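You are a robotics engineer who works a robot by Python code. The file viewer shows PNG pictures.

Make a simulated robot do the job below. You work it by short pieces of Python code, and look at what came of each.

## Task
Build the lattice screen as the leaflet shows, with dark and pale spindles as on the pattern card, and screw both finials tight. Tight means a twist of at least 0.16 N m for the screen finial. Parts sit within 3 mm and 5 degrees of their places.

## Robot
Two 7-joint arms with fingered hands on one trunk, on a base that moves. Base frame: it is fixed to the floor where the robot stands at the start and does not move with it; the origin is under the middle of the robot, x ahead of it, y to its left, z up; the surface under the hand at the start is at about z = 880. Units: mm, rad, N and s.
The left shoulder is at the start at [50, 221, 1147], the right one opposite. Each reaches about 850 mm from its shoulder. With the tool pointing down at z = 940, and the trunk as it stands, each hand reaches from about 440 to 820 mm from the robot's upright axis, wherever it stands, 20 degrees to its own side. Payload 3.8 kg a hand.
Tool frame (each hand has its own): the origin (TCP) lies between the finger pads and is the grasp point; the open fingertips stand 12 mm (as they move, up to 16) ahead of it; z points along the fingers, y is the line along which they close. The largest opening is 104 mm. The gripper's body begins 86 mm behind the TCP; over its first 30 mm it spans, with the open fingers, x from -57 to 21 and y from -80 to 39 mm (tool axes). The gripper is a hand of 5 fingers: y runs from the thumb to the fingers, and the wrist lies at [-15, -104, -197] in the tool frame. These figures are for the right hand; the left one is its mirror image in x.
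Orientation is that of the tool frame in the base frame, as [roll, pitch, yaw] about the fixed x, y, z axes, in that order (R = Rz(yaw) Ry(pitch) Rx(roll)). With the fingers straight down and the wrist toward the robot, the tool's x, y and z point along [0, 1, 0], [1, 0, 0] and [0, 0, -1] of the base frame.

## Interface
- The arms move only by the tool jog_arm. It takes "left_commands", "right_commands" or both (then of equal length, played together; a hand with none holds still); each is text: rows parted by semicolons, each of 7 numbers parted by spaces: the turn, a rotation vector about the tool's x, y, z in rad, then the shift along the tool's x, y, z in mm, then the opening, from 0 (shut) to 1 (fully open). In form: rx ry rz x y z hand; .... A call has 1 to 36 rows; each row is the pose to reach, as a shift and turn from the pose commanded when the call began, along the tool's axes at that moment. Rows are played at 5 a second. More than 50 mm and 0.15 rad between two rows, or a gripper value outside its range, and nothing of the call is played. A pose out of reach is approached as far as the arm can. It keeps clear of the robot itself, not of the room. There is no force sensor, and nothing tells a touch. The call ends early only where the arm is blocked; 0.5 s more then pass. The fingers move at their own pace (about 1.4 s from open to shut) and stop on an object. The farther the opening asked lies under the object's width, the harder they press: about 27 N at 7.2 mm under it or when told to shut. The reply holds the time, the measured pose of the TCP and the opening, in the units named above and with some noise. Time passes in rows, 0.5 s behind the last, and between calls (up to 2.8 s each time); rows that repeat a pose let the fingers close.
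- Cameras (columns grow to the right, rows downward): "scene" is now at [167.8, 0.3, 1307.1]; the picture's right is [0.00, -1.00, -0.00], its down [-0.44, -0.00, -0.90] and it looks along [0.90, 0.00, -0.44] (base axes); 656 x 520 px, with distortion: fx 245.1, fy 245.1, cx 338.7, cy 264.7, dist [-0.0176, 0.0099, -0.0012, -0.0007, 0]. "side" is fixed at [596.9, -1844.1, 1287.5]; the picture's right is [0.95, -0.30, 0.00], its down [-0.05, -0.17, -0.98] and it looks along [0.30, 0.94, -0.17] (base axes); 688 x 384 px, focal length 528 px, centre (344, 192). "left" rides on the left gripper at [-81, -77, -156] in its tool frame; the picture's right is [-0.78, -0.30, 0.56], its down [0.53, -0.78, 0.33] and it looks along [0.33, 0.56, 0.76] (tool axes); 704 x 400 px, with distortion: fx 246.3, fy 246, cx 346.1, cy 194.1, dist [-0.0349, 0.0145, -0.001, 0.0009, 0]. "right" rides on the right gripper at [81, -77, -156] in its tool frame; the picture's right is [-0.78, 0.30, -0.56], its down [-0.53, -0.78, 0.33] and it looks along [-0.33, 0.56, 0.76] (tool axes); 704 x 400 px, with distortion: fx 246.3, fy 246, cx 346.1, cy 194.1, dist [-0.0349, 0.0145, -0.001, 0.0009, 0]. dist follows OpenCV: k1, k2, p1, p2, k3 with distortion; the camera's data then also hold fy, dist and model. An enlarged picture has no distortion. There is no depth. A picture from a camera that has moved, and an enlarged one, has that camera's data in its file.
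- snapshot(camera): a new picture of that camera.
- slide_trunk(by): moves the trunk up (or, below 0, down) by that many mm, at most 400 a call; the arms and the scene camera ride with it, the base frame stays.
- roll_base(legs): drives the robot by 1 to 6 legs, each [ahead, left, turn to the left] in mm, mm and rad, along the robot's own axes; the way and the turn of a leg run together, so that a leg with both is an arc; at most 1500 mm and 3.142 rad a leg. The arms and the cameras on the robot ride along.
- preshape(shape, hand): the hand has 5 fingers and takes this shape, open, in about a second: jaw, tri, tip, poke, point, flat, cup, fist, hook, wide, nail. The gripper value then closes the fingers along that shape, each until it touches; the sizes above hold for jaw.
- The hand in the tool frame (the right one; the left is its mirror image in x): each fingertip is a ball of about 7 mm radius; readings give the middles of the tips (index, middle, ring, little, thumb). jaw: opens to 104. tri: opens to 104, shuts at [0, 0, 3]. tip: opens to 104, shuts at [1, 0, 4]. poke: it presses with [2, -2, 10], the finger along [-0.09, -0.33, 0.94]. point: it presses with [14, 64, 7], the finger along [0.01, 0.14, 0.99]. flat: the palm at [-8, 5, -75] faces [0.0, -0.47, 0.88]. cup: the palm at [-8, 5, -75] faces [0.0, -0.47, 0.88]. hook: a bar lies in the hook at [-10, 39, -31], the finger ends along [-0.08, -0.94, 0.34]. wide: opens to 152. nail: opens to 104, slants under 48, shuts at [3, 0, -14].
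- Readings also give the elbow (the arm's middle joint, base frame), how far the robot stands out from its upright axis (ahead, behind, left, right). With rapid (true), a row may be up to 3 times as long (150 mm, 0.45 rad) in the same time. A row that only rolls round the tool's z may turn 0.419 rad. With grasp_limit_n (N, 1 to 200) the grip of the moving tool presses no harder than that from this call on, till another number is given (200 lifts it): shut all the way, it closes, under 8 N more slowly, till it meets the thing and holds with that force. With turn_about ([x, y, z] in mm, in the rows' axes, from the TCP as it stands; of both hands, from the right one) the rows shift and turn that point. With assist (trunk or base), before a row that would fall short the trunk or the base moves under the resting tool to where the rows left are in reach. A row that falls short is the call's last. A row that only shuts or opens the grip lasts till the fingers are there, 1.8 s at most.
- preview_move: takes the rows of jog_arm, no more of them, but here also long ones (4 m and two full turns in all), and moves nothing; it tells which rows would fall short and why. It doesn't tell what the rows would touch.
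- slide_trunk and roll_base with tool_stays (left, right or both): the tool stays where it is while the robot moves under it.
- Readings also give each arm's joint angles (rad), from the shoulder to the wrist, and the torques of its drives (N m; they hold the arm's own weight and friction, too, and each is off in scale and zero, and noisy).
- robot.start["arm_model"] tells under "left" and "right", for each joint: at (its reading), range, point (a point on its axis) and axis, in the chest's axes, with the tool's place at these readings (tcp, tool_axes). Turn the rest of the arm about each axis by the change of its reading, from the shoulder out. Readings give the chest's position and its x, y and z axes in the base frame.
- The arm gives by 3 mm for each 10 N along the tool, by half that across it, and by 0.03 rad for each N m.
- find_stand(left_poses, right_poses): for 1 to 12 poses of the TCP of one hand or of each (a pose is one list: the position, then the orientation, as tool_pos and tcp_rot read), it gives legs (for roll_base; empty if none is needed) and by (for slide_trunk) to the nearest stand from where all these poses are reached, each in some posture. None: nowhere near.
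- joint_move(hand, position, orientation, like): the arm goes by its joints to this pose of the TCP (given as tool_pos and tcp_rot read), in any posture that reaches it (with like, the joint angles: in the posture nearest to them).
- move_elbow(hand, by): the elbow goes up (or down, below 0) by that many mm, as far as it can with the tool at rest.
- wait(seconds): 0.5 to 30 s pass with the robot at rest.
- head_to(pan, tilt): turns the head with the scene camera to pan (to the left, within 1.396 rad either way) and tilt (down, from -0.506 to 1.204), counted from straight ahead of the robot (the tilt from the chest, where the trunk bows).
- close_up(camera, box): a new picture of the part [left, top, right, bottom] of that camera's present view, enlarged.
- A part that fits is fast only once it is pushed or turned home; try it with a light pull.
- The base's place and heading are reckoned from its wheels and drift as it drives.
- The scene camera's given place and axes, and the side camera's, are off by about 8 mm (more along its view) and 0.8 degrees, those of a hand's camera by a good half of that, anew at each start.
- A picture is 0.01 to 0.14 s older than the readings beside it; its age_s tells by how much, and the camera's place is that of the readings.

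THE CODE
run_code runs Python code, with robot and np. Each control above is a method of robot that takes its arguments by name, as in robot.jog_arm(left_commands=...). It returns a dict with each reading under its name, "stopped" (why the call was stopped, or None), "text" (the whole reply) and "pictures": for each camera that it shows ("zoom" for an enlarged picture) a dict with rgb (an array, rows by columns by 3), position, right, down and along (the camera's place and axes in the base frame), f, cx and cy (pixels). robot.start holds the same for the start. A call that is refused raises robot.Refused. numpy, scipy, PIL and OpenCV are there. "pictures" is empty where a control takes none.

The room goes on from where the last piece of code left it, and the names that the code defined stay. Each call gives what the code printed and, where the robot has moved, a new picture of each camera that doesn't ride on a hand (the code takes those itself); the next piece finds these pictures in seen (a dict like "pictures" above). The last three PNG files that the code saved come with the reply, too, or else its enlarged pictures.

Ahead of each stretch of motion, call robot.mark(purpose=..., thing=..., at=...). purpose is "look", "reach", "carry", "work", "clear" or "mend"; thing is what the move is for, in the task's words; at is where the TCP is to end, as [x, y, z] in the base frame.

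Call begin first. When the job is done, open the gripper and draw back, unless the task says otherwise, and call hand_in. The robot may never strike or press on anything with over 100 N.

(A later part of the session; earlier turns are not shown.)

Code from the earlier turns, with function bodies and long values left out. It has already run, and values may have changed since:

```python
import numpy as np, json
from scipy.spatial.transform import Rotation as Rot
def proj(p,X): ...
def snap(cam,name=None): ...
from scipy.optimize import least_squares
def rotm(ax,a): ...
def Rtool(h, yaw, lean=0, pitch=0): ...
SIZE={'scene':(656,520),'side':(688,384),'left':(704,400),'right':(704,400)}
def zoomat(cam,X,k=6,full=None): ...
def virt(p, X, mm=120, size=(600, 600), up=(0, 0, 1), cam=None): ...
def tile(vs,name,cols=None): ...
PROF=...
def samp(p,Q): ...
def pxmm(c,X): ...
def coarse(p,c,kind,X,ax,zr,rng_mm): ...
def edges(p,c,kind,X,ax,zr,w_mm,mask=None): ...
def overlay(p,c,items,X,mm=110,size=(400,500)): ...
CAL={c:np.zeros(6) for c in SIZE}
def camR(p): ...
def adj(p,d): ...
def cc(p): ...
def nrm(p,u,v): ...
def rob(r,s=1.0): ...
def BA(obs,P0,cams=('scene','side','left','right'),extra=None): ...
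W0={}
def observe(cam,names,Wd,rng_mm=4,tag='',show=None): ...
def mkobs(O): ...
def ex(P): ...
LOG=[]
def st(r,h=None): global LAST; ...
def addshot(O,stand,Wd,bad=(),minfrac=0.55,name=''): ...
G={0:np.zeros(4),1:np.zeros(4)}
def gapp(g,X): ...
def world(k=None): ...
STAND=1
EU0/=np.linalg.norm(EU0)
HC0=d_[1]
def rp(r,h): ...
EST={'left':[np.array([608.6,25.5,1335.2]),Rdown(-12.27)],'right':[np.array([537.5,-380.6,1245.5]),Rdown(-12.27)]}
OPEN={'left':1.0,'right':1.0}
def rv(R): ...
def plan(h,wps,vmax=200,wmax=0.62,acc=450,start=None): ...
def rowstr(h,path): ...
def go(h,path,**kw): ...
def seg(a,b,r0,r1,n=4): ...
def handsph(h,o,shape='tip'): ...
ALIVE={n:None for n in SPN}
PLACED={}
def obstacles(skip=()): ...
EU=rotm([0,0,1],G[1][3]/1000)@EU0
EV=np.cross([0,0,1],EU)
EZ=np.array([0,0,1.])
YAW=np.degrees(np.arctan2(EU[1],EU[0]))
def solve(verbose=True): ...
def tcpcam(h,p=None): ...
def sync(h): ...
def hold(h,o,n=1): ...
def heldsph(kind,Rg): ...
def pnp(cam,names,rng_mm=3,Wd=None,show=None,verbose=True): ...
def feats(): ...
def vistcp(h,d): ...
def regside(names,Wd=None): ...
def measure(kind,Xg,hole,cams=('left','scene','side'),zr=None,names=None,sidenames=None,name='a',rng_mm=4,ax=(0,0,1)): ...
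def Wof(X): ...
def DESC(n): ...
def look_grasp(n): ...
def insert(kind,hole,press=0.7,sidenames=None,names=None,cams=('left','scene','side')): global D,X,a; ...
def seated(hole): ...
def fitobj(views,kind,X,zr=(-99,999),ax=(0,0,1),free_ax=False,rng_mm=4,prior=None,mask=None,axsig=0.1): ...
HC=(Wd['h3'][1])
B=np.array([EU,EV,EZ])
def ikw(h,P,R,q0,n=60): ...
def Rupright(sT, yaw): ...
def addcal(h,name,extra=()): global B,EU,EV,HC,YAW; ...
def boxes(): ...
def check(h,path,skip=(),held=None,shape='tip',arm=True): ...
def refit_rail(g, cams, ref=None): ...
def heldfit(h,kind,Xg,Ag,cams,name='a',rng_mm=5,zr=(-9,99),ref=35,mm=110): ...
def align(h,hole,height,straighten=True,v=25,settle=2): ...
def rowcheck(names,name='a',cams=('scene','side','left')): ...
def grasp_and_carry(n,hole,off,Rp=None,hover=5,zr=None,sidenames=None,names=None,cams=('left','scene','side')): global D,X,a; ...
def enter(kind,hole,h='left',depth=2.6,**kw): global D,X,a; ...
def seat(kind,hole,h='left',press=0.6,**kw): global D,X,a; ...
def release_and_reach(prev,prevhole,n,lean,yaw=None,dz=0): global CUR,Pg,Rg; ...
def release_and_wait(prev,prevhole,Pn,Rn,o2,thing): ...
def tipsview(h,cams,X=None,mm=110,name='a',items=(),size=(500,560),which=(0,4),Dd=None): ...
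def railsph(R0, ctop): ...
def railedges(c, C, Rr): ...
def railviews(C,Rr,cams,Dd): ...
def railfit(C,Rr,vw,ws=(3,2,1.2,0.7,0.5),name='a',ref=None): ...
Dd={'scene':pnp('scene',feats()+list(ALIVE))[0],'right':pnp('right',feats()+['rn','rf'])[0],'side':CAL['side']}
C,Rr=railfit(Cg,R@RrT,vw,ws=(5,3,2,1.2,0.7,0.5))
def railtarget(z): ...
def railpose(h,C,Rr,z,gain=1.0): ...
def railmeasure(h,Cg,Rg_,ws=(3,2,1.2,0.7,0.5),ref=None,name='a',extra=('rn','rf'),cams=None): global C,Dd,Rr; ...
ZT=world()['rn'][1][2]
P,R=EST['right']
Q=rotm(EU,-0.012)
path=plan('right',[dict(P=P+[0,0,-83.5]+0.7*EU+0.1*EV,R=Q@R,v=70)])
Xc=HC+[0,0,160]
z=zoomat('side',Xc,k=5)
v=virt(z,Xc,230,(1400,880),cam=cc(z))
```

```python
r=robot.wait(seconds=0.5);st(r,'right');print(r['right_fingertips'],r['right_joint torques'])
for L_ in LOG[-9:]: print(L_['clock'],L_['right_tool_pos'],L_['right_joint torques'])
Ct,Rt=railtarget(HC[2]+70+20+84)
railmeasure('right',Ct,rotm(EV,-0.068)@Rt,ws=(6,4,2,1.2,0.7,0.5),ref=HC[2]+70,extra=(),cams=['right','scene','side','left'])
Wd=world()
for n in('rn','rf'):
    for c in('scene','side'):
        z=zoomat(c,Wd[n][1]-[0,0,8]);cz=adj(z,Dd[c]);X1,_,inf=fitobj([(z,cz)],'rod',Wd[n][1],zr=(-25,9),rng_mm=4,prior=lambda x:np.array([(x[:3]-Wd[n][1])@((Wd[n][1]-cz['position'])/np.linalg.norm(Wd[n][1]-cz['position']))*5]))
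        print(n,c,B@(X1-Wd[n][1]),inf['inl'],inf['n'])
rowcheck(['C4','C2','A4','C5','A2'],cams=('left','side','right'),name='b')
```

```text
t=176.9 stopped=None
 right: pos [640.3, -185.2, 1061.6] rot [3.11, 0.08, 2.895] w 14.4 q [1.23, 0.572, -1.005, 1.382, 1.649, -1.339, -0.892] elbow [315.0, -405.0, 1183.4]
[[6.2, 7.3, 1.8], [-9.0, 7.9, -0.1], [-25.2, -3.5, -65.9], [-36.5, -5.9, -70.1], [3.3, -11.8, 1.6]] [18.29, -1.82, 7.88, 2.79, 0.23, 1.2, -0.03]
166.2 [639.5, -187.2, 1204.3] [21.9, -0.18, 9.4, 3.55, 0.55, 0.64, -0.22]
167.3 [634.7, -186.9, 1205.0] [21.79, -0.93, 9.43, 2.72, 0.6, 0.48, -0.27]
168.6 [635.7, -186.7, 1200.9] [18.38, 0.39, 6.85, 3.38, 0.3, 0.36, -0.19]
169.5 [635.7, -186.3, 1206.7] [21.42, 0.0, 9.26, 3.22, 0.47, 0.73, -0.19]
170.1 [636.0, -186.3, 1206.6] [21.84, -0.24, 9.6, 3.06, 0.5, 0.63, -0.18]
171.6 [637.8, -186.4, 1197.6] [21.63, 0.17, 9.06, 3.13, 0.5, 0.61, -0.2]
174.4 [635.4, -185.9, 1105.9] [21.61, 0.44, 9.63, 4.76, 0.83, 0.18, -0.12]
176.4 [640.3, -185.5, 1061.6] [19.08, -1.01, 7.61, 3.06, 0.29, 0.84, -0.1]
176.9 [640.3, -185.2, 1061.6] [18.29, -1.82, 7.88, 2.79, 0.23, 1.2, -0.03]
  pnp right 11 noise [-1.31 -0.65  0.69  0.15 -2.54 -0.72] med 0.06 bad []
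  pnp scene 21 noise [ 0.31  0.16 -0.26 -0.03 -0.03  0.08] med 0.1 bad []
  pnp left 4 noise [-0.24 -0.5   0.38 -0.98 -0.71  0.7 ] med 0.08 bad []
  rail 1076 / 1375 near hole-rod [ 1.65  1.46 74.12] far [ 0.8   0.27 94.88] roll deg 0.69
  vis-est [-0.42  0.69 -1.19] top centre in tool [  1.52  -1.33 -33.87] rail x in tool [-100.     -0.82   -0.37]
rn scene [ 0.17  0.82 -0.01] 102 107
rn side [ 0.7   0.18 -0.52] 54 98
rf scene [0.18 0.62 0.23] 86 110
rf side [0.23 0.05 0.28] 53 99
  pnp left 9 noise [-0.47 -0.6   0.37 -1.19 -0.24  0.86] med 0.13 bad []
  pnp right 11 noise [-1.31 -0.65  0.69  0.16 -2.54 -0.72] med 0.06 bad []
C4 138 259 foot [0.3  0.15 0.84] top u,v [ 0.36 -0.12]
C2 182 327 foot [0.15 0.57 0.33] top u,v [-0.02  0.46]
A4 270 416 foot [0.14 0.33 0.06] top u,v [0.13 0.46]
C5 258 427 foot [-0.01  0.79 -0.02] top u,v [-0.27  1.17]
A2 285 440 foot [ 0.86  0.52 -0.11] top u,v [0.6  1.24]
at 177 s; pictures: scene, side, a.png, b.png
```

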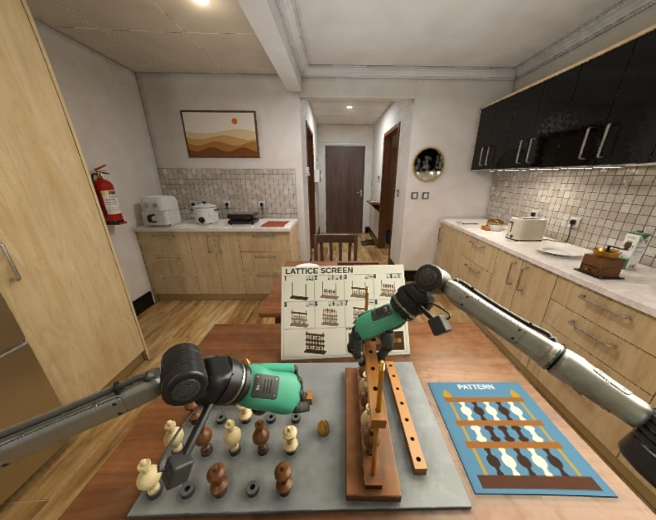

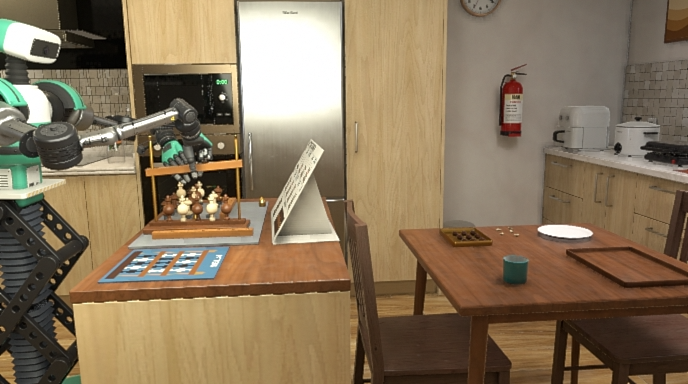

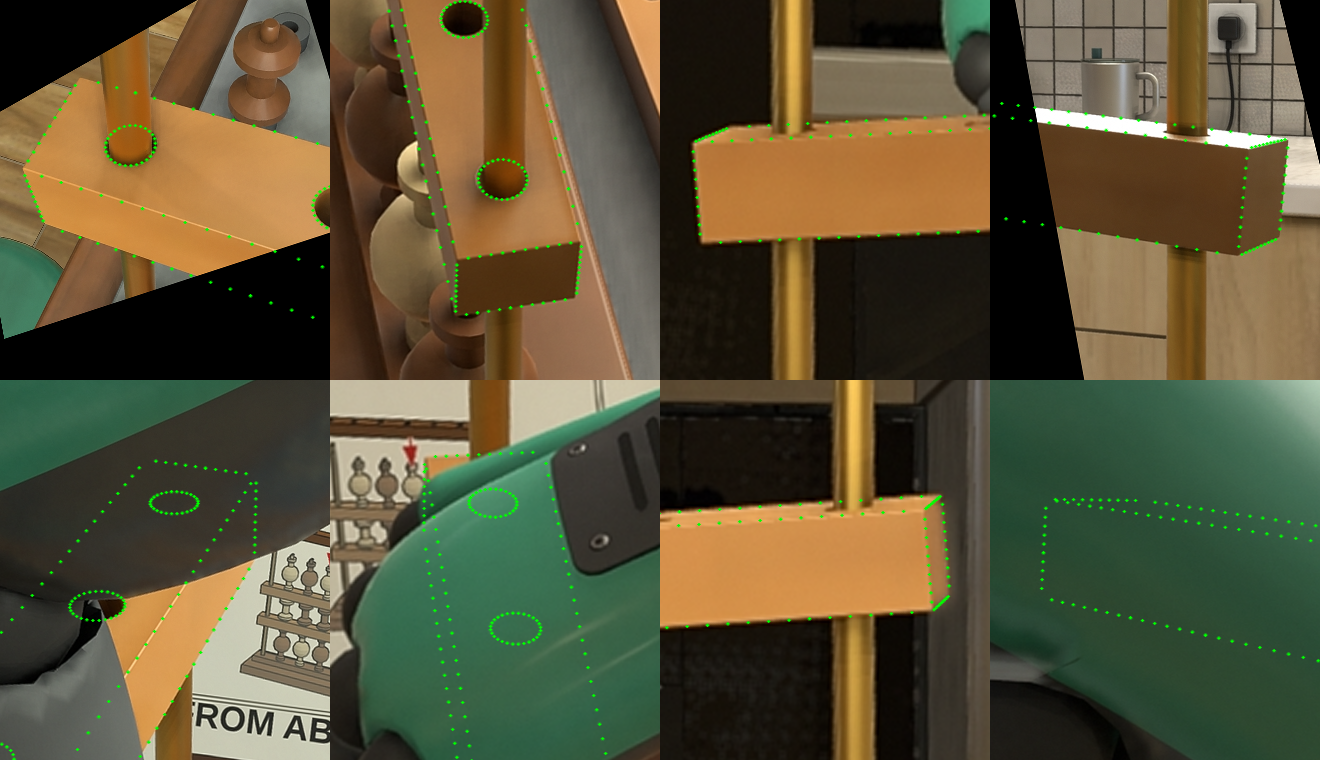

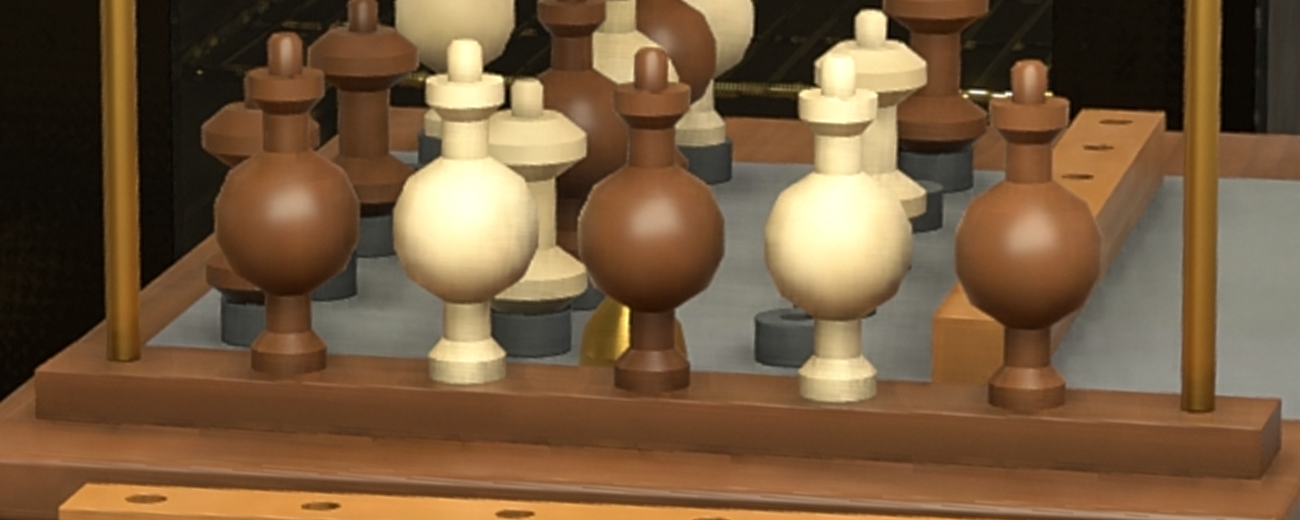

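```python
robot.mark(purpose='mend',thing='first rail',at=[float(x) for x in EST['right'][0]+[0,0,30]])
P,R=EST['right'];OPEN['right']=0.36;up=-R[:,2]
go('right',[(P+1.5*up,R,0.0),(P+1.5*up,R,0.36)])
railmeasure('right',C,Rr,ws=(4,2,1.2,0.7,0.5),ref=HC[2]+70,extra=())
```

```text
t=178.8 stopped=None
 right: pos [641.7, -185.4, 1064.4] rot [3.108, 0.071, 2.885] w 37.2 q [1.237, 0.569, -1.005, 1.377, 1.651, -1.344, -0.88] elbow [315.1, -406.5, 1182.5]
  rows 2 meas-est [1.54 0.12 1.31] [ 4.45 13.31 -9.92] tips [8.8, 25.2, 4.2] [0.4, -26.6, 3.3]
  pnp right 13 noise [-0.03 -1.23  0.47  0.51 -1.41 -0.22] med 0.05 bad []
  pnp scene 20 noise [-0.18  0.12 -0.33 -0.12  0.09 -0.34] med 0.1 bad []
  rail 916 / 1213 near hole-rod [ 1.69  1.45 74.17] far [ 0.85  0.29 94.95] roll deg 0.83
  vis-est [0.6  0.99 0.07] top centre in tool [  2.72  -2.02 -31.24] rail x in tool [-99.99   0.    -1.19]
at 179 s; pictures: scene, side, a.png
```

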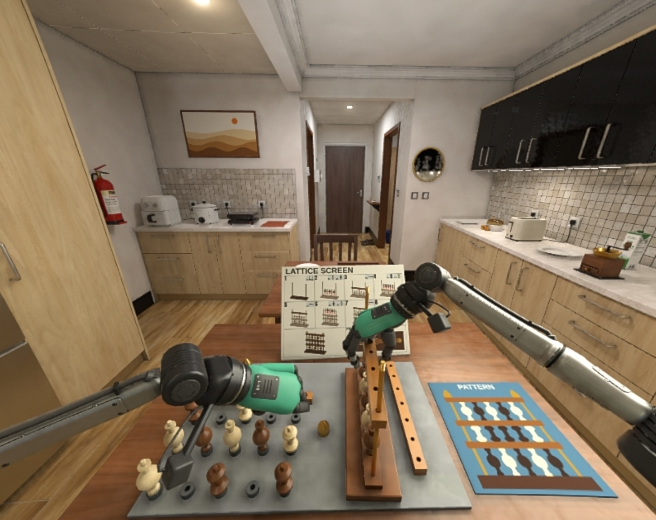

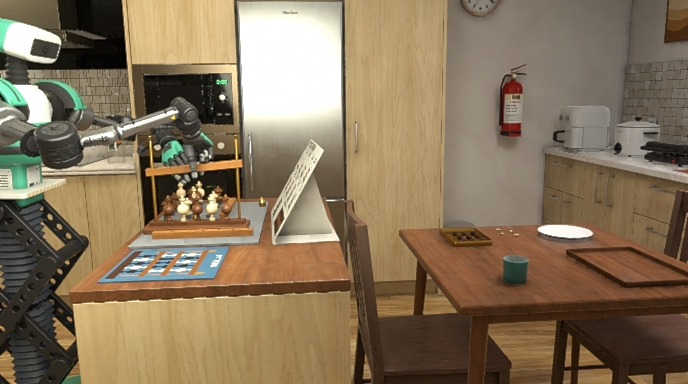

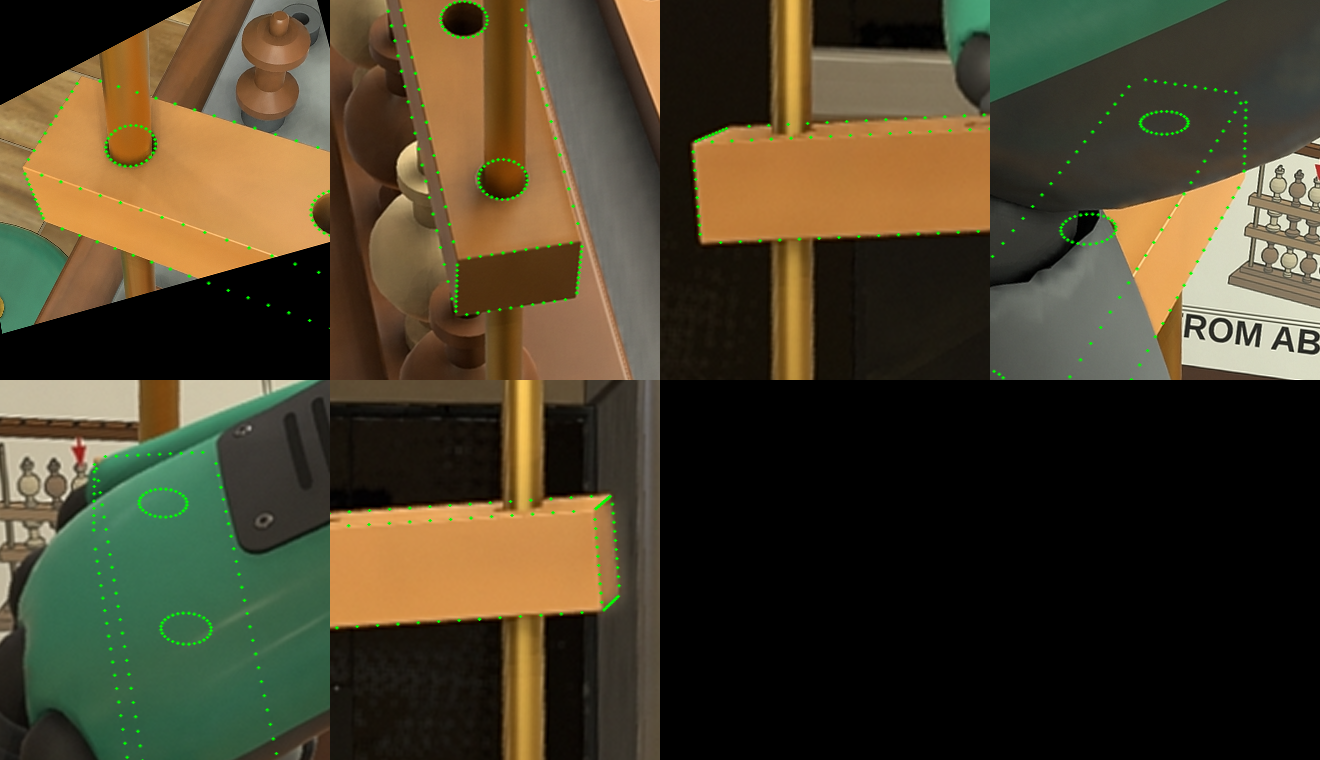

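```python
PROF['shaft']=[(-22,4),(22,4)]
def rebase(cams,zs=(30,215),apply=True,Dd_=None):
    global HC,HC0,EU,EV,EU0,B,YAW
    Wd=world();Dd_=Dd_ or {c:(CAL['side'] if c=='side' else pnp(c,[f for f in feats() if f[0] not in 'hpq']+(list(ALIVE) if c!='right' else []))[0]) for c in cams};out=[]
    for n in('rn','rf'):
        res_=[]
        for zc in zs:
            X0=np.r_[Wd[n][1][:2],HC[2]+zc]
            for c in cams:
                full=adj(snap(c),Dd_[c]);q=proj(full,X0)
                if (X0-full['position'])@full['along']<30 or not(10<q[0]<SIZE[c][0]-10 and 10<q[1]<SIZE[c][1]-10): continue
                z=zoomat(c,X0);cz=adj(z,Dd_[c]);dv=X0-cz['position'];dv[2]=0;dv/=np.linalg.norm(dv);lat=np.cross(dv,EZ)
                try: X1,_,inf=fitobj([(z,cz)],'shaft',X0,zr=(-17,17),rng_mm=0,prior=lambda x:np.array([(x[:3]-X0)@dv*5,(x[2]-X0[2])*5]))
                except Exception: continue
                if inf['inl']>=45: res_.append((lat,(X1-X0)@lat,c,zc,inf['inl']))
        A=np.array([r[0][:2] for r in res_]);b=np.array([r[1] for r in res_]);s=least_squares(lambda x:np.r_[A@x-b,x*0.05],np.zeros(2),loss='soft_l1',f_scale=0.15)
        print(n,'shift u,v',(B@np.r_[s.x,0])[:2],[(r[2],r[3],round(float(e),2)) for r,e in zip(res_,s.fun)]);out.append(np.r_[s.x,0])
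    if apply:
        m=(out[0]+out[1])/2;dy=(out[1]-out[0])@EV/256;Q=rotm(EZ,dy);c=HC0.copy()
        for n in W0:
            if n in('rn','rf') or n[0] in 'hpq': W0[n]=(W0[n][0],Q@(W0[n][1]-c)+c+m)
        for n in PLACED: PLACED[n]=Q@(PLACED[n]-c)+c+m
        HC0=HC0+m;EU0=Q@EU0;EU=rotm([0,0,1],G[STAND][3]/1000)@EU0;EV=np.cross([0,0,1],EU);B=np.array([EU,EV,EZ]);YAW=np.degrees(np.arctan2(EU[1],EU[0]));HC=gapp(G[STAND],HC0)
    return out
Pv,Rv=vistcp('right',Dd['right']);EST['right']=[Pv,Rv]
Rj=np.c_[-Rr[:,0],Rr[:,1],-Rr[:,2]];CJ=np.array([-5,-0.6,-4.0]);Pj=C-Rj@CJ
path=plan('right',[dict(P=Pj-Rj[:,2]*30,R=Rj,v=70)]);go('right',path)
r=robot.preshape(shape='jaw',hand='right');st(r,'right');OPEN['right']=1.0
rebase(['scene','side','right','left'],zs=(25,125,225))
```

```text
t=180.7 stopped=None
 right: pos [631.2, -183.9, 1115.2] rot [3.131, 0.078, 2.887] w 37.4 q [1.311, 0.581, -0.972, 1.433, 1.662, -1.428, -0.796] elbow [319.1, -406.6, 1200.0]
  rows 5 meas-est [ 2.71  0.29 -4.38] [-2.91  4.09 -0.9 ] tips [8.8, 25.2, 4.2] [0.4, -26.6, 3.3]
t=181.6 stopped=None
 right: pos [631.3, -183.9, 1115.0] rot [3.131, 0.078, 2.887] w 95.9 q [1.311, 0.581, -0.972, 1.431, 1.662, -1.428, -0.796] elbow [319.1, -406.6, 1200.0]
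  pnp scene 20 noise [ 0.02  0.21 -0.33  0.01 -0.09 -0.14] med 0.08 bad []
  pnp right 13 noise [-1.39 -0.97 -0.64  1.08 -2.56 -0.29] med 0.06 bad []
  pnp left 9 noise [ 0.36 -1.55  0.22  0.06  0.97 -1.03] med 0.1 bad []
rn shift u,v [0.44 0.69] [('scene', 25, 0.04), ('side', 25, -0.18), ('right', 25, -0.06), ('left', 25, 0.03), ('side', 125, -0.05), ('left', 125, 0.07), ('scene', 225, -0.04), ('side', 225, 0.28), ('right', 225, 0.23), ('left', 225, -0.06)]
rf shift u,v [-0.09  0.4 ] [('side', 25, 0.05), ('left', 25, 0.0), ('side', 125, 0.04), ('side', 225, -0.1)]
at 252 s; pictures: scene, side, 1956_zoom.png, 1959_zoom.png, 1962_zoom.png
```

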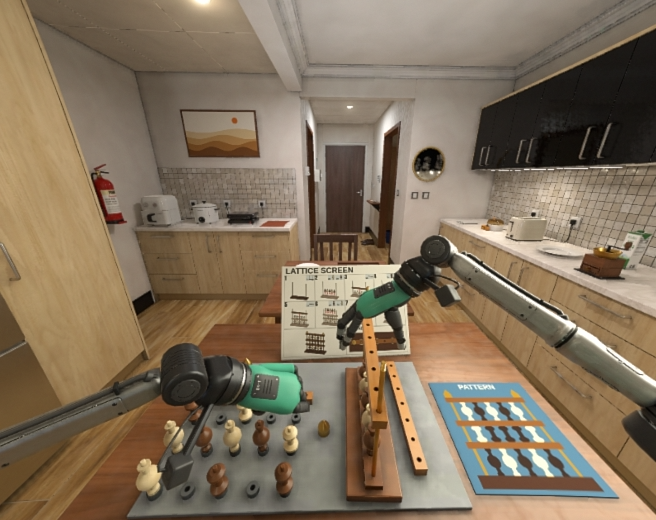

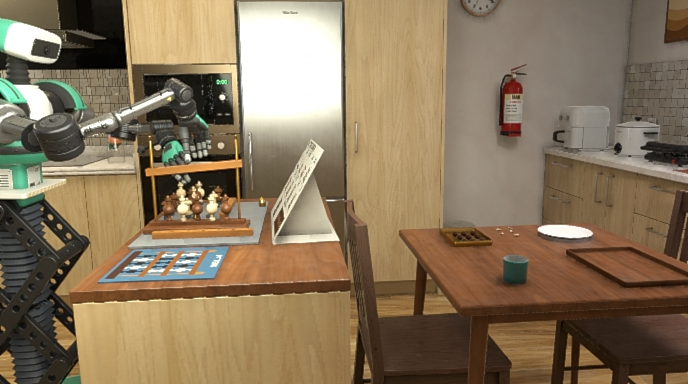

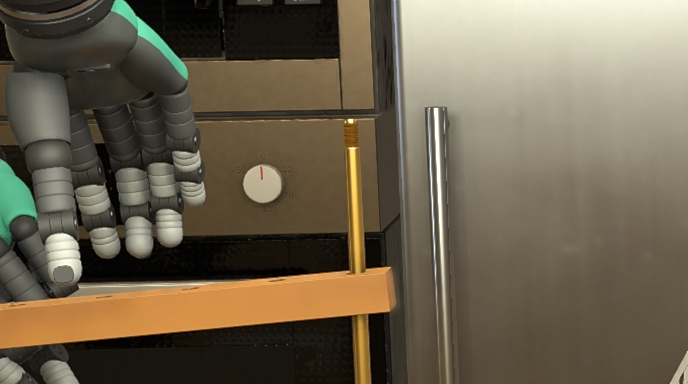

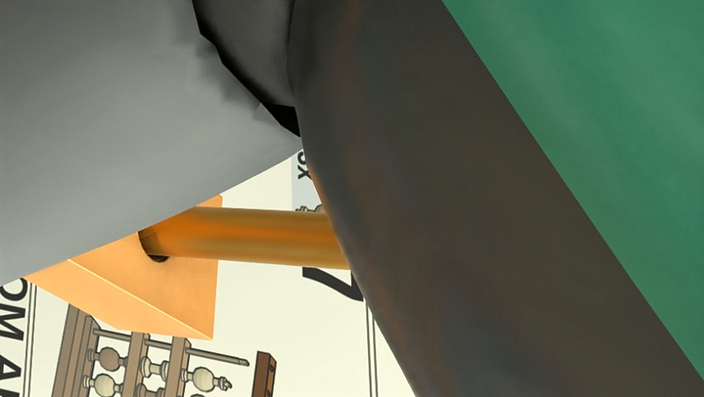

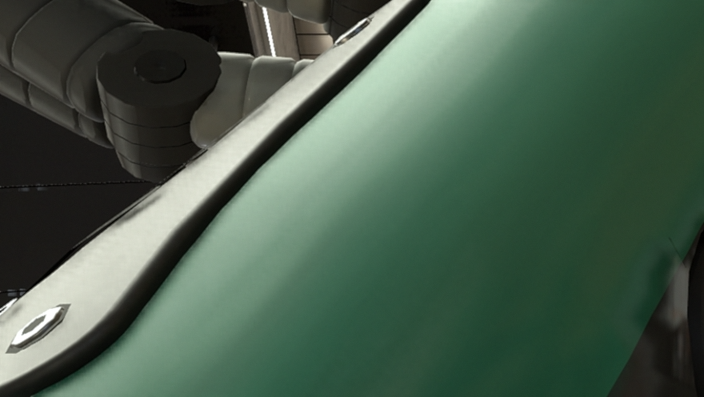

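```python
railmeasure('right',C,Rr,ws=(2,1.2,0.7,0.5),ref=HC[2]+70,extra=())
Pv,Rv=vistcp('right',Dd['right']);EST['right']=[Pv,Rv]
Rj=np.c_[-Rr[:,0],Rr[:,1],-Rr[:,2]];Pj=C-Rj@CJ
path=[(Pv+(Pj-Pv)*t,Rj,o) for t,o in [(0.1,0.7),(0.3,0.5),(0.55,0.45),(0.8,0.45),(0.95,0.45),(1,0.45),(1,0.45),(1,0.45)]]
go('right',path);print(LAST['right_fingertips'])
railmeasure('right',C,Rr,ws=(2,1.2,0.7,0.5),ref=HC[2]+70,extra=())
```

```text
pnp right 13 noise [-1.39 -0.96 -0.62  1.11 -2.59 -0.27] med 0.06 bad []
  pnp scene 20 noise [ 0.03  0.21 -0.33  0.01 -0.1  -0.14] med 0.09 bad []
  rail 1081 / 1433 near hole-rod [ 1.17  0.69 74.35] far [ 0.35 -0.19 94.84] roll deg 1.19
  vis-est [ 2.44  0.07 -5.14] top centre in tool [-2.87 -1.35 20.61] rail x in tool [-100.     -0.08   -0.34]
t=280.9 stopped=None
 right: pos [631.2, -186.0, 1093.0] rot [3.121, 0.08, 2.887] w 47.2 q [1.272, 0.604, -0.997, 1.447, 1.665, -1.377, -0.822] elbow [313.5, -411.3, 1193.5]
  rows 8 meas-est [ 0.59 -1.52  3.28] [-0.19  0.19 -0.57] tips [5.9, 30.2, 4.1] [0.6, -29.7, 2.9]
[[5.9, 30.2, 4.1], [-11.4, 31.5, 4.0], [-27.4, 31.4, 0.4], [-43.5, 32.9, -12.2], [0.6, -29.7, 2.9]]
  pnp right 13 noise [-1.17  0.1   0.23  0.25 -2.6  -1.19] med 0.07 bad []
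  pnp scene 21 noise [ 0.06  0.19 -0.37  0.   -0.13 -0.13] med 0.09 bad []
  rail 1015 / 1329 near hole-rod [ 1.14  0.69 74.34] far [ 0.32 -0.2  94.86] roll deg 1.16
  vis-est [-0.65 -0.74  0.55] top centre in tool [-5.36  0.26 -3.44] rail x in tool [-100.     -0.02   -0.4 ]
at 281 s; pictures: scene, side, a.png
```

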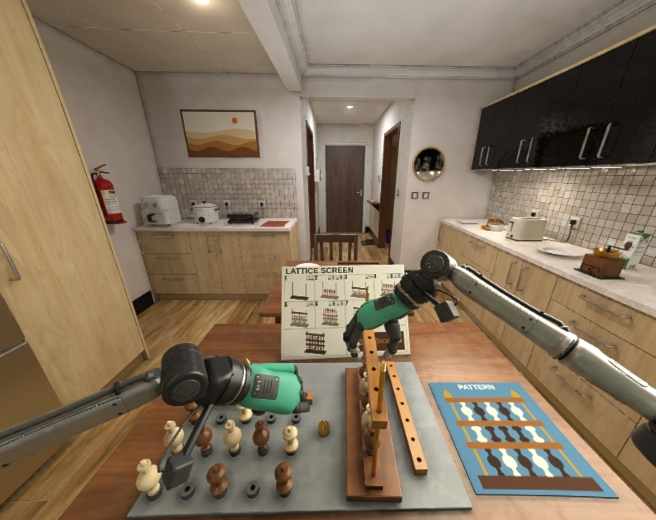

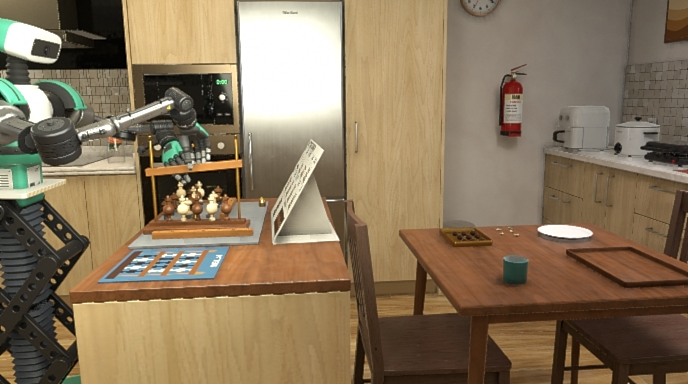

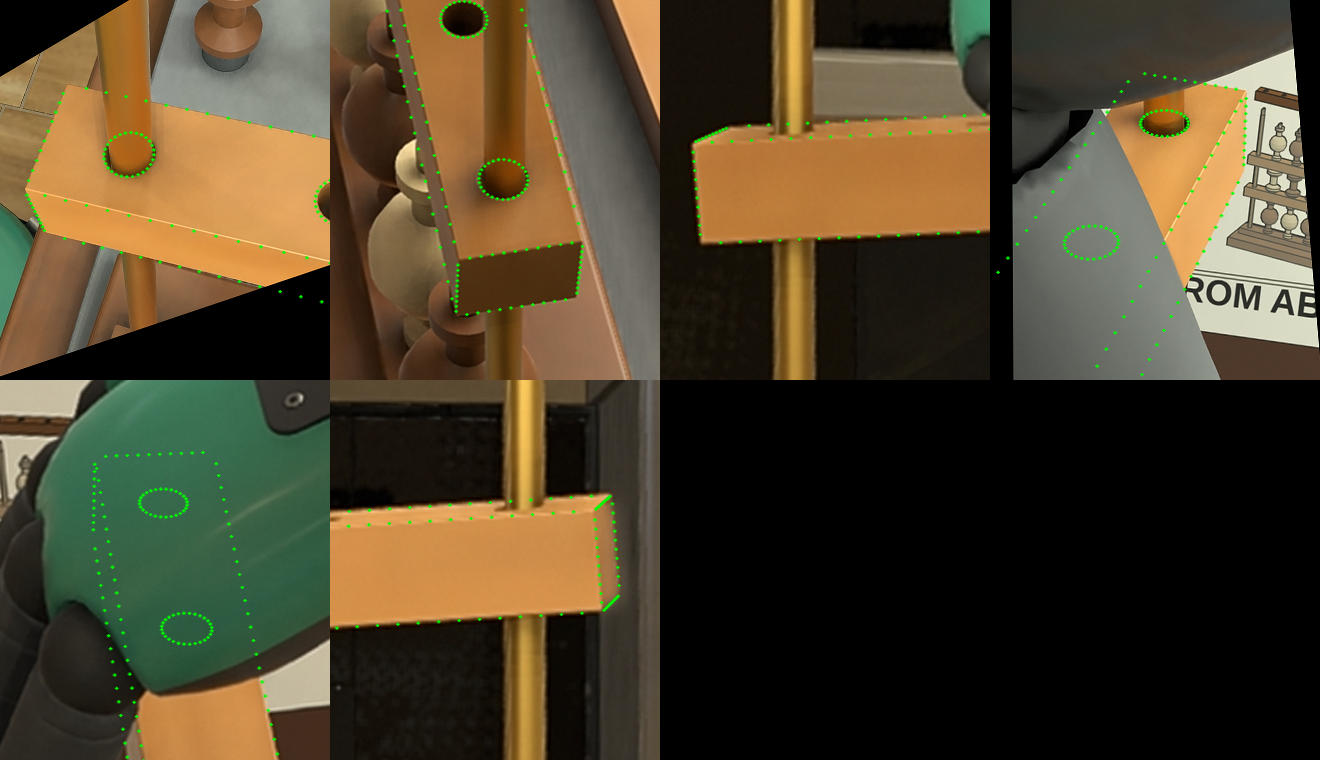

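```python
P,R=EST['right']
go('right',[(P,R,0.0)],grasp_limit_n=22);print(LAST['right_fingertips'])
def pivot(P,R,Cp,w,n):
    return [(Cp+Rot.from_rotvec(w*t).apply(P-Cp),Rot.from_rotvec(w*t).as_matrix()@R,0.0) for t in np.arange(1,n+1)/n]
Cf=C+Rr@np.array([128,0,-10]);w=EV*0.04
path=pivot(P,R,Cf,w,4);go('right',path+[path[-1]]*2);print(LAST['right_fingertips'])
Q=rotm(EV,0.04);railmeasure('right',Cf+Q@(C-Cf),Q@Rr,ws=(5,3,2,1.2,0.7,0.5),ref=HC[2]+70,extra=())
```

```text
t=282.6 stopped=None
 right: pos [631.1, -185.8, 1093.1] rot [3.121, 0.08, 2.887] w 21.1 q [1.272, 0.604, -0.997, 1.447, 1.665, -1.377, -0.822] elbow [313.5, -411.3, 1193.5]
  rows 1 meas-est [ 0.49 -1.32  3.38] [-0.19  0.19 -0.57] tips [6.3, 18.2, 4.4] [0.2, -17.2, 3.8]
[[6.3, 18.2, 4.4], [-11.0, 18.1, 3.3], [-27.0, 17.5, 0.1], [-42.2, 12.7, -11.7], [0.2, -17.2, 3.8]]
t=284.0 stopped=None
 right: pos [630.7, -185.6, 1092.6] rot [3.121, 0.039, 2.887] w 17.7 q [1.285, 0.583, -0.997, 1.407, 1.684, -1.408, -0.819] elbow [316.9, -409.0, 1193.8]
  rows 6 meas-est [ 0.17 -1.14 -2.45] [ 0.16  1.13 -0.57] tips [6.2, 17.0, 3.9] [1.8, -16.0, 2.2]
[[6.2, 17.0, 3.9], [-11.3, 17.4, 4.2], [-27.0, 17.5, 0.1], [-42.2, 12.7, -11.7], [1.8, -16.0, 2.2]]
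  pnp right 13 noise [-0.93 -1.14  0.48  0.56 -2.28 -0.9 ] med 0.06 bad []
  pnp scene 20 noise [-0.16  0.15 -0.31 -0.23  0.05 -0.36] med 0.11 bad []
  rail 918 / 1307 near hole-rod [ 1.11  0.67 74.54] far [ 0.32 -0.01 94.61] roll deg 1.48
  vis-est [-0.4  -0.39 -4.18] top centre in tool [-5.14 -0.18 -3.04] rail x in tool [-99.91  -0.    -4.26]
at 284 s; pictures: scene, side, a.png
```

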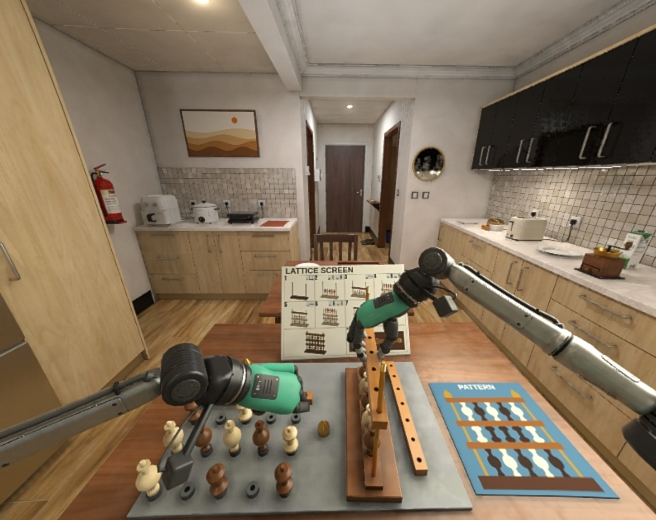

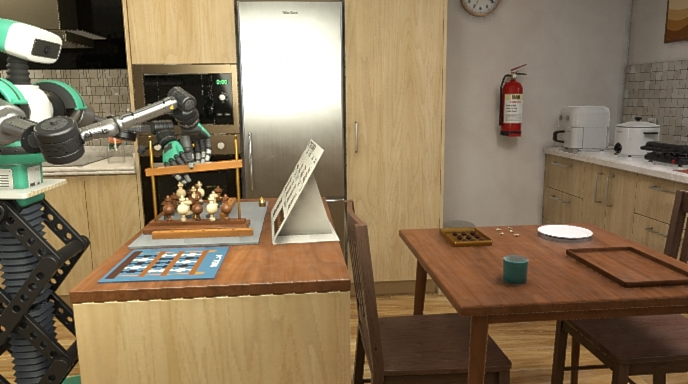

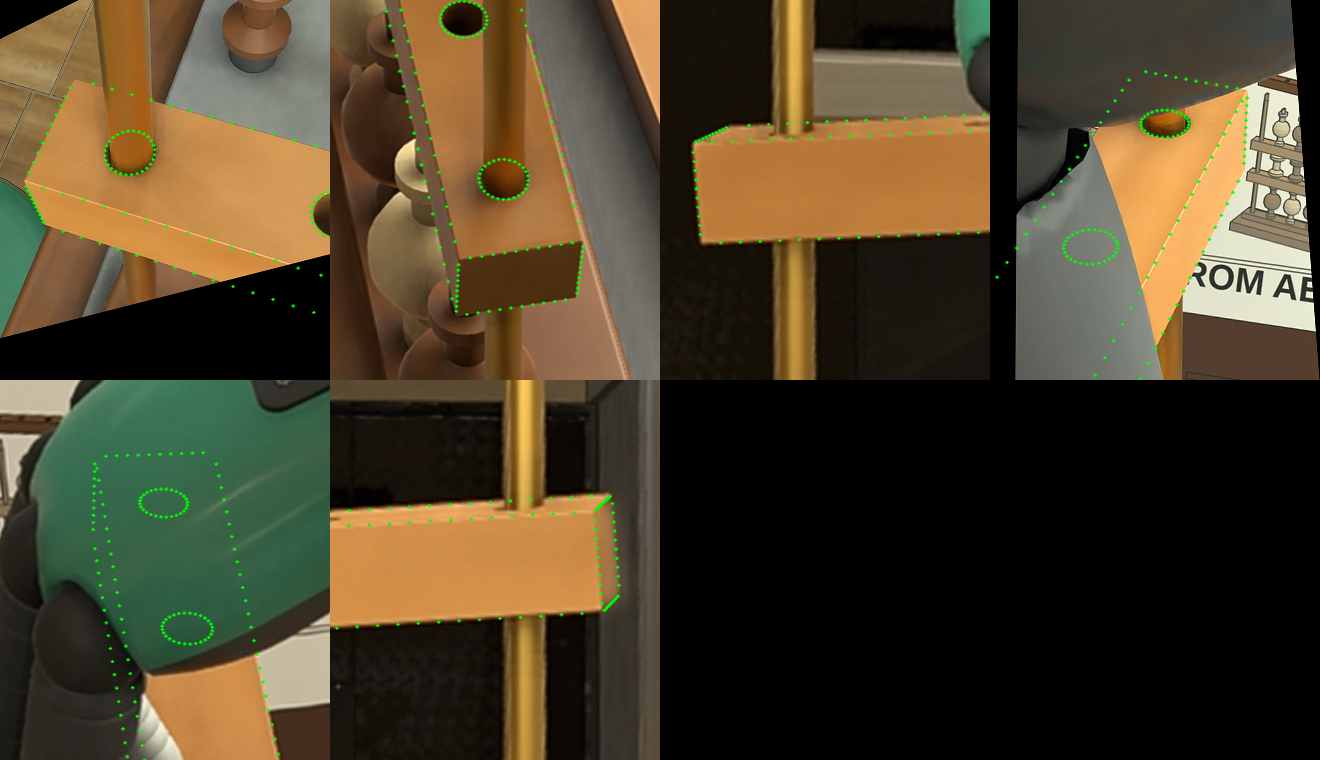

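```python
print(LAST['right_joint torques'])
P,R=EST['right'];path=pivot(P,R,Cf,w,4);go('right',path+[path[-1]]*2);print(LAST['right_fingertips'],LAST['right_joint torques'])
z=zoomat('side',Xc,k=5);v=virt(z,Xc-[0,0,50],330,(1000,880),cam=cc(z));tile([v],'b')
railmeasure('right',Cf+rotm(EV,0.02)@(C-Cf),rotm(EV,0.02)@Rr,ws=(6,4,2,1.2,0.7,0.5),ref=HC[2]+70,extra=())
```

```text
[25.45, 0.66, 14.82, 4.87, 1.03, 1.27, -0.11]
t=285.7 stopped=None
 right: pos [630.4, -183.9, 1104.4] rot [3.118, 0.003, 2.89] w 7.0 q [1.309, 0.559, -0.99, 1.36, 1.712, -1.452, -0.813] elbow [320.4, -403.2, 1197.5]
  rows 6 meas-est [-0.26  0.59  4.03] [ 2.17 -3.52  2.44] tips [6.1, 10.2, 5.1] [-0.3, -9.5, 1.3]
[[6.1, 10.2, 5.1], [-11.4, 9.2, 2.9], [-28.3, 13.6, -0.5], [-43.3, 8.7, -12.6], [-0.3, -9.5, 1.3]] [18.58, 0.52, 7.52, 2.41, 0.21, 0.05, -0.21]
  pnp right 13 noise [-0.7  -0.24  0.37 -0.64 -3.64  0.53] med 0.04 bad []
  pnp scene 20 noise [ 0.28  0.18  0.04 -0.2   0.04  0.12] med 0.09 bad []
  rail 988 / 1341 near hole-rod [ 1.05  0.59 74.81] far [ 0.3  -0.06 94.35] roll deg 1.7
  vis-est [-1.68  0.    2.22] top centre in tool [-6.23 -0.64  8.49] rail x in tool [-99.71  -0.13  -7.66]
at 286 s; pictures: scene, side, b.png, a.png
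```

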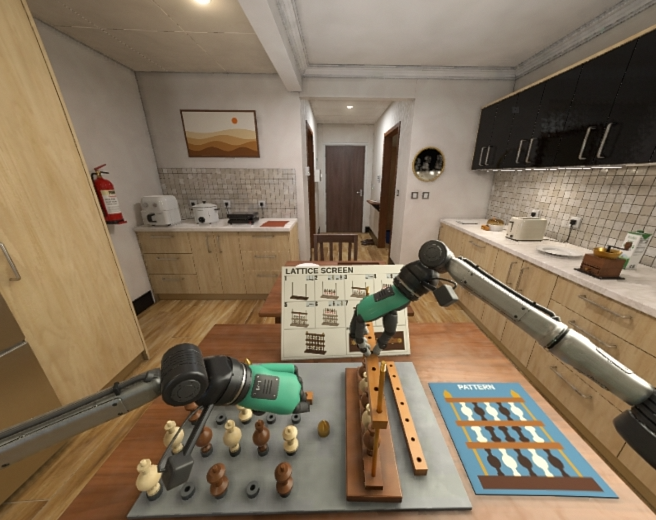

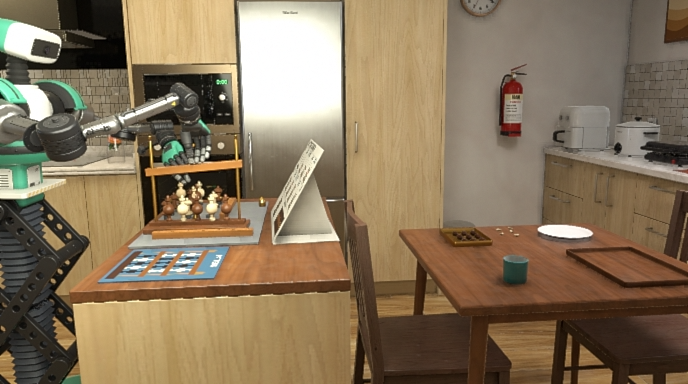

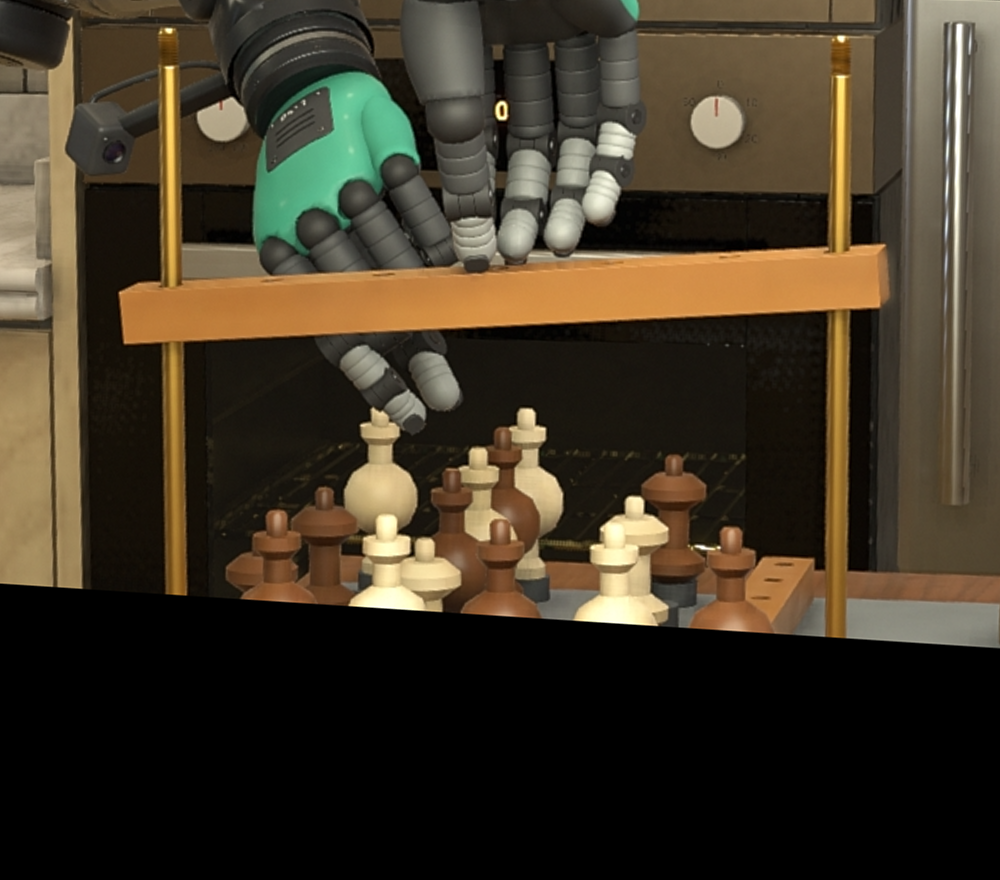

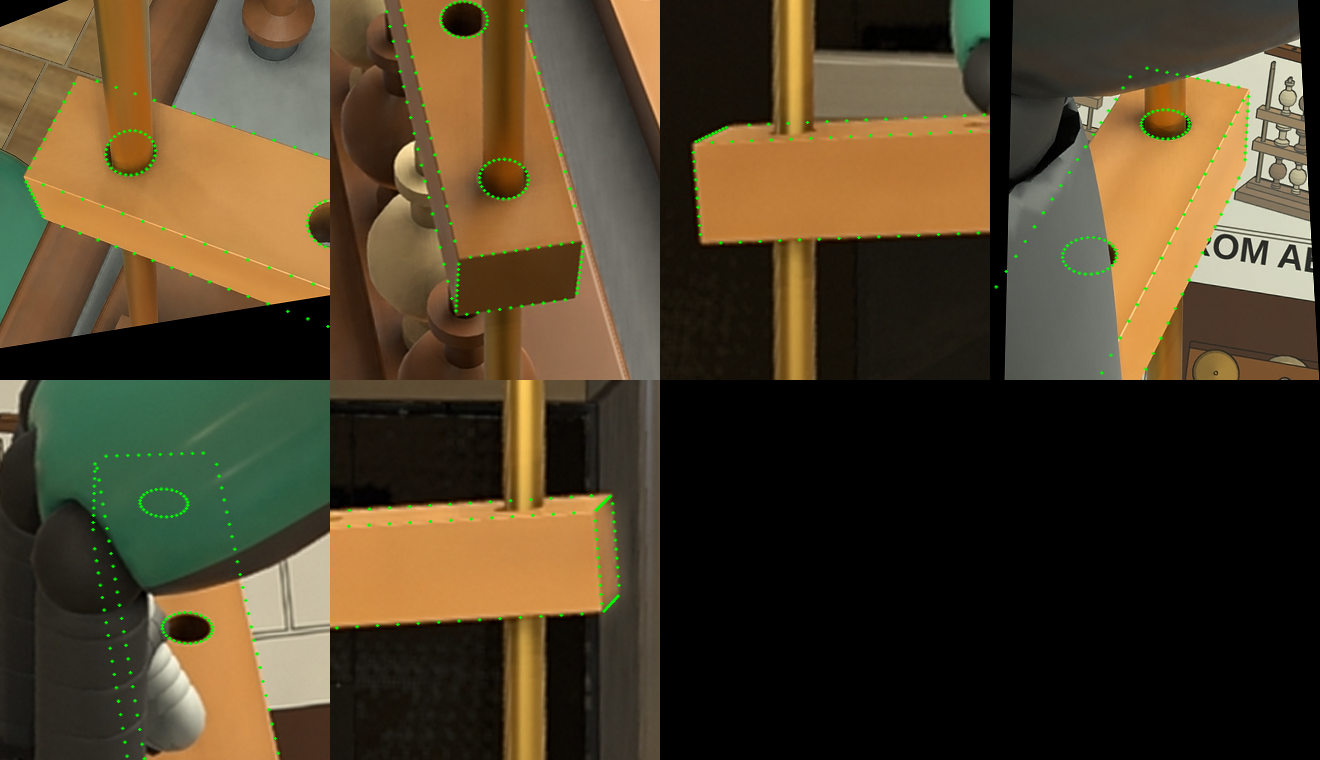

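```python
def go2(pl,pr,**kw):
    n=max(len(pl),len(pr));pl=pl+[pl[-1]]*(n-len(pl));pr=pr+[pr[-1]]*(n-len(pr))
    r=robot.jog_arm(left_commands=rowstr('left',pl),right_commands=rowstr('right',pr),**kw);st(r)
    for h,path in(('left',pl),('right',pr)):
        P,R=rp(r,h);EST[h]=[path[-1][0].copy(),path[-1][1].copy()];OPEN[h]=path[-1][2]
        print('  ',h,'meas-est',P-EST[h][0],rv(R@EST[h][1].T)*1000,'torques',r[h+'_joint torques'])
        if r['stopped']: EST[h]=[P,R]
    return r
def handgap(pl,pr,shl='tip',shr='jaw'):
    n=max(len(pl),len(pr));pl=pl+[pl[-1]]*(n-len(pl));pr=pr+[pr[-1]]*(n-len(pr));best=(999,)
    for i,((P1,R1,o1),(P2,R2,o2)) in enumerate(zip(pl,pr)):
        S1=handsph('left',o1,shl);S2=handsph('right',o2,shr);D_=np.linalg.norm((S1[:,:3]@R1.T+P1)[:,None]-(S2[:,:3]@R2.T+P2)[None],axis=2)-S1[:,3,None]-S2[None,:,3]
        if D_.min()<best[0]: best=(round(float(D_.min()),1),i,np.unravel_index(D_.argmin(),D_.shape))
    print('  hand gap',best);return best[0]
def railclear(h,path,C,Rr,shape):
    best=99
    for P,R,o in path:
        S=handsph(h,o,shape);L=np.abs((S[:,:3]@R.T+P-(C-10*Rr[:,2]))@Rr)-[145,12,10];best=min(best,(np.linalg.norm(np.maximum(L,0),axis=1)+np.minimum(L.max(1),0)-S[:,3]).min())
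    print('  rail clearance',h,round(float(best),1))
Pv,Rv=vistcp('right',Dd['right']);EST['right'][0]=Pv
dl,_=pnp('left',feats()+list(ALIVE));EST['left'][0]=vistcp('left',dl)[0]
RR=rotm(EV,-0.035)@Rtool('right',YAW+90,0);PR=C+Rr@np.array([58,0,0])-RR@np.array([0,-0.4,-3.0])
RLh=Rtool('left',YAW-90,0);PL=C+Rr@np.array([-72,0,0])-RLh@np.array([0,-0.5,-6.0])
pr=plan('right',[dict(P=Pv+[0,0,16],o=0.2,v=60,r=8),dict(P=PR+[0,0,26],R=RR,o=0.42,v=70,r=10),dict(P=PR+[0,0,-1.5],v=45)])
pl=plan('left',[dict(P=PL+EV*110+[0,0,45],R=RLh,r=40),dict(P=PL+[0,0,36],v=110,r=15),dict(P=PL+[0,0,-1],v=50)])
check('right',pr,shape='jaw');check('left',pl);handgap(pl,pr);railclear('right',pr,C,Rr,'jaw');railclear('left',pl,C,Rr,'tip');print(len(pl),len(pr))
n=max(len(pl),len(pr))
print(robot.preview_move(left_commands=rowstr('left',pl+[pl[-1]]*(n-len(pl))),right_commands=rowstr('right',pr+[pr[-1]]*(n-len(pr))))['text'])
```

```text
pnp left 9 noise [ 0.33 -1.54  0.61  0.23  1.08 -0.87] med 0.09 bad []
  clear [('rf', (16.0, 8, 61))] joint margin 0.54 ikerr 0.0 rows 9
  clear [('rn', (28.8, 13, 45))] joint margin 0.43 ikerr 0.0 rows 14
  hand gap (43.8, 10, (np.int64(54), np.int64(71)))
  rail clearance right 3.5
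  rail clearance left 8.5
14 9
every row is in reach
left fingertips at the last pose, as now bent (base frame): [[560.0, -196.0, 1078.0], [576.0, -167.0, 1129.0], [592.0, -168.0, 1138.0], [603.0, -170.0, 1144.0], [574.0, -139.0, 1079.0]]
right fingertips at the last pose, as now bent (base frame): [[689.0, -189.0, 1090.0], [705.0, -195.0, 1091.0], [723.0, -195.0, 1095.0], [736.0, -204.0, 1107.0], [690.0, -209.0, 1091.0]]
at 286 s; pictures: scene, side, 2135_zoom.png, 2136_zoom.png, 2137_zoom.png
```

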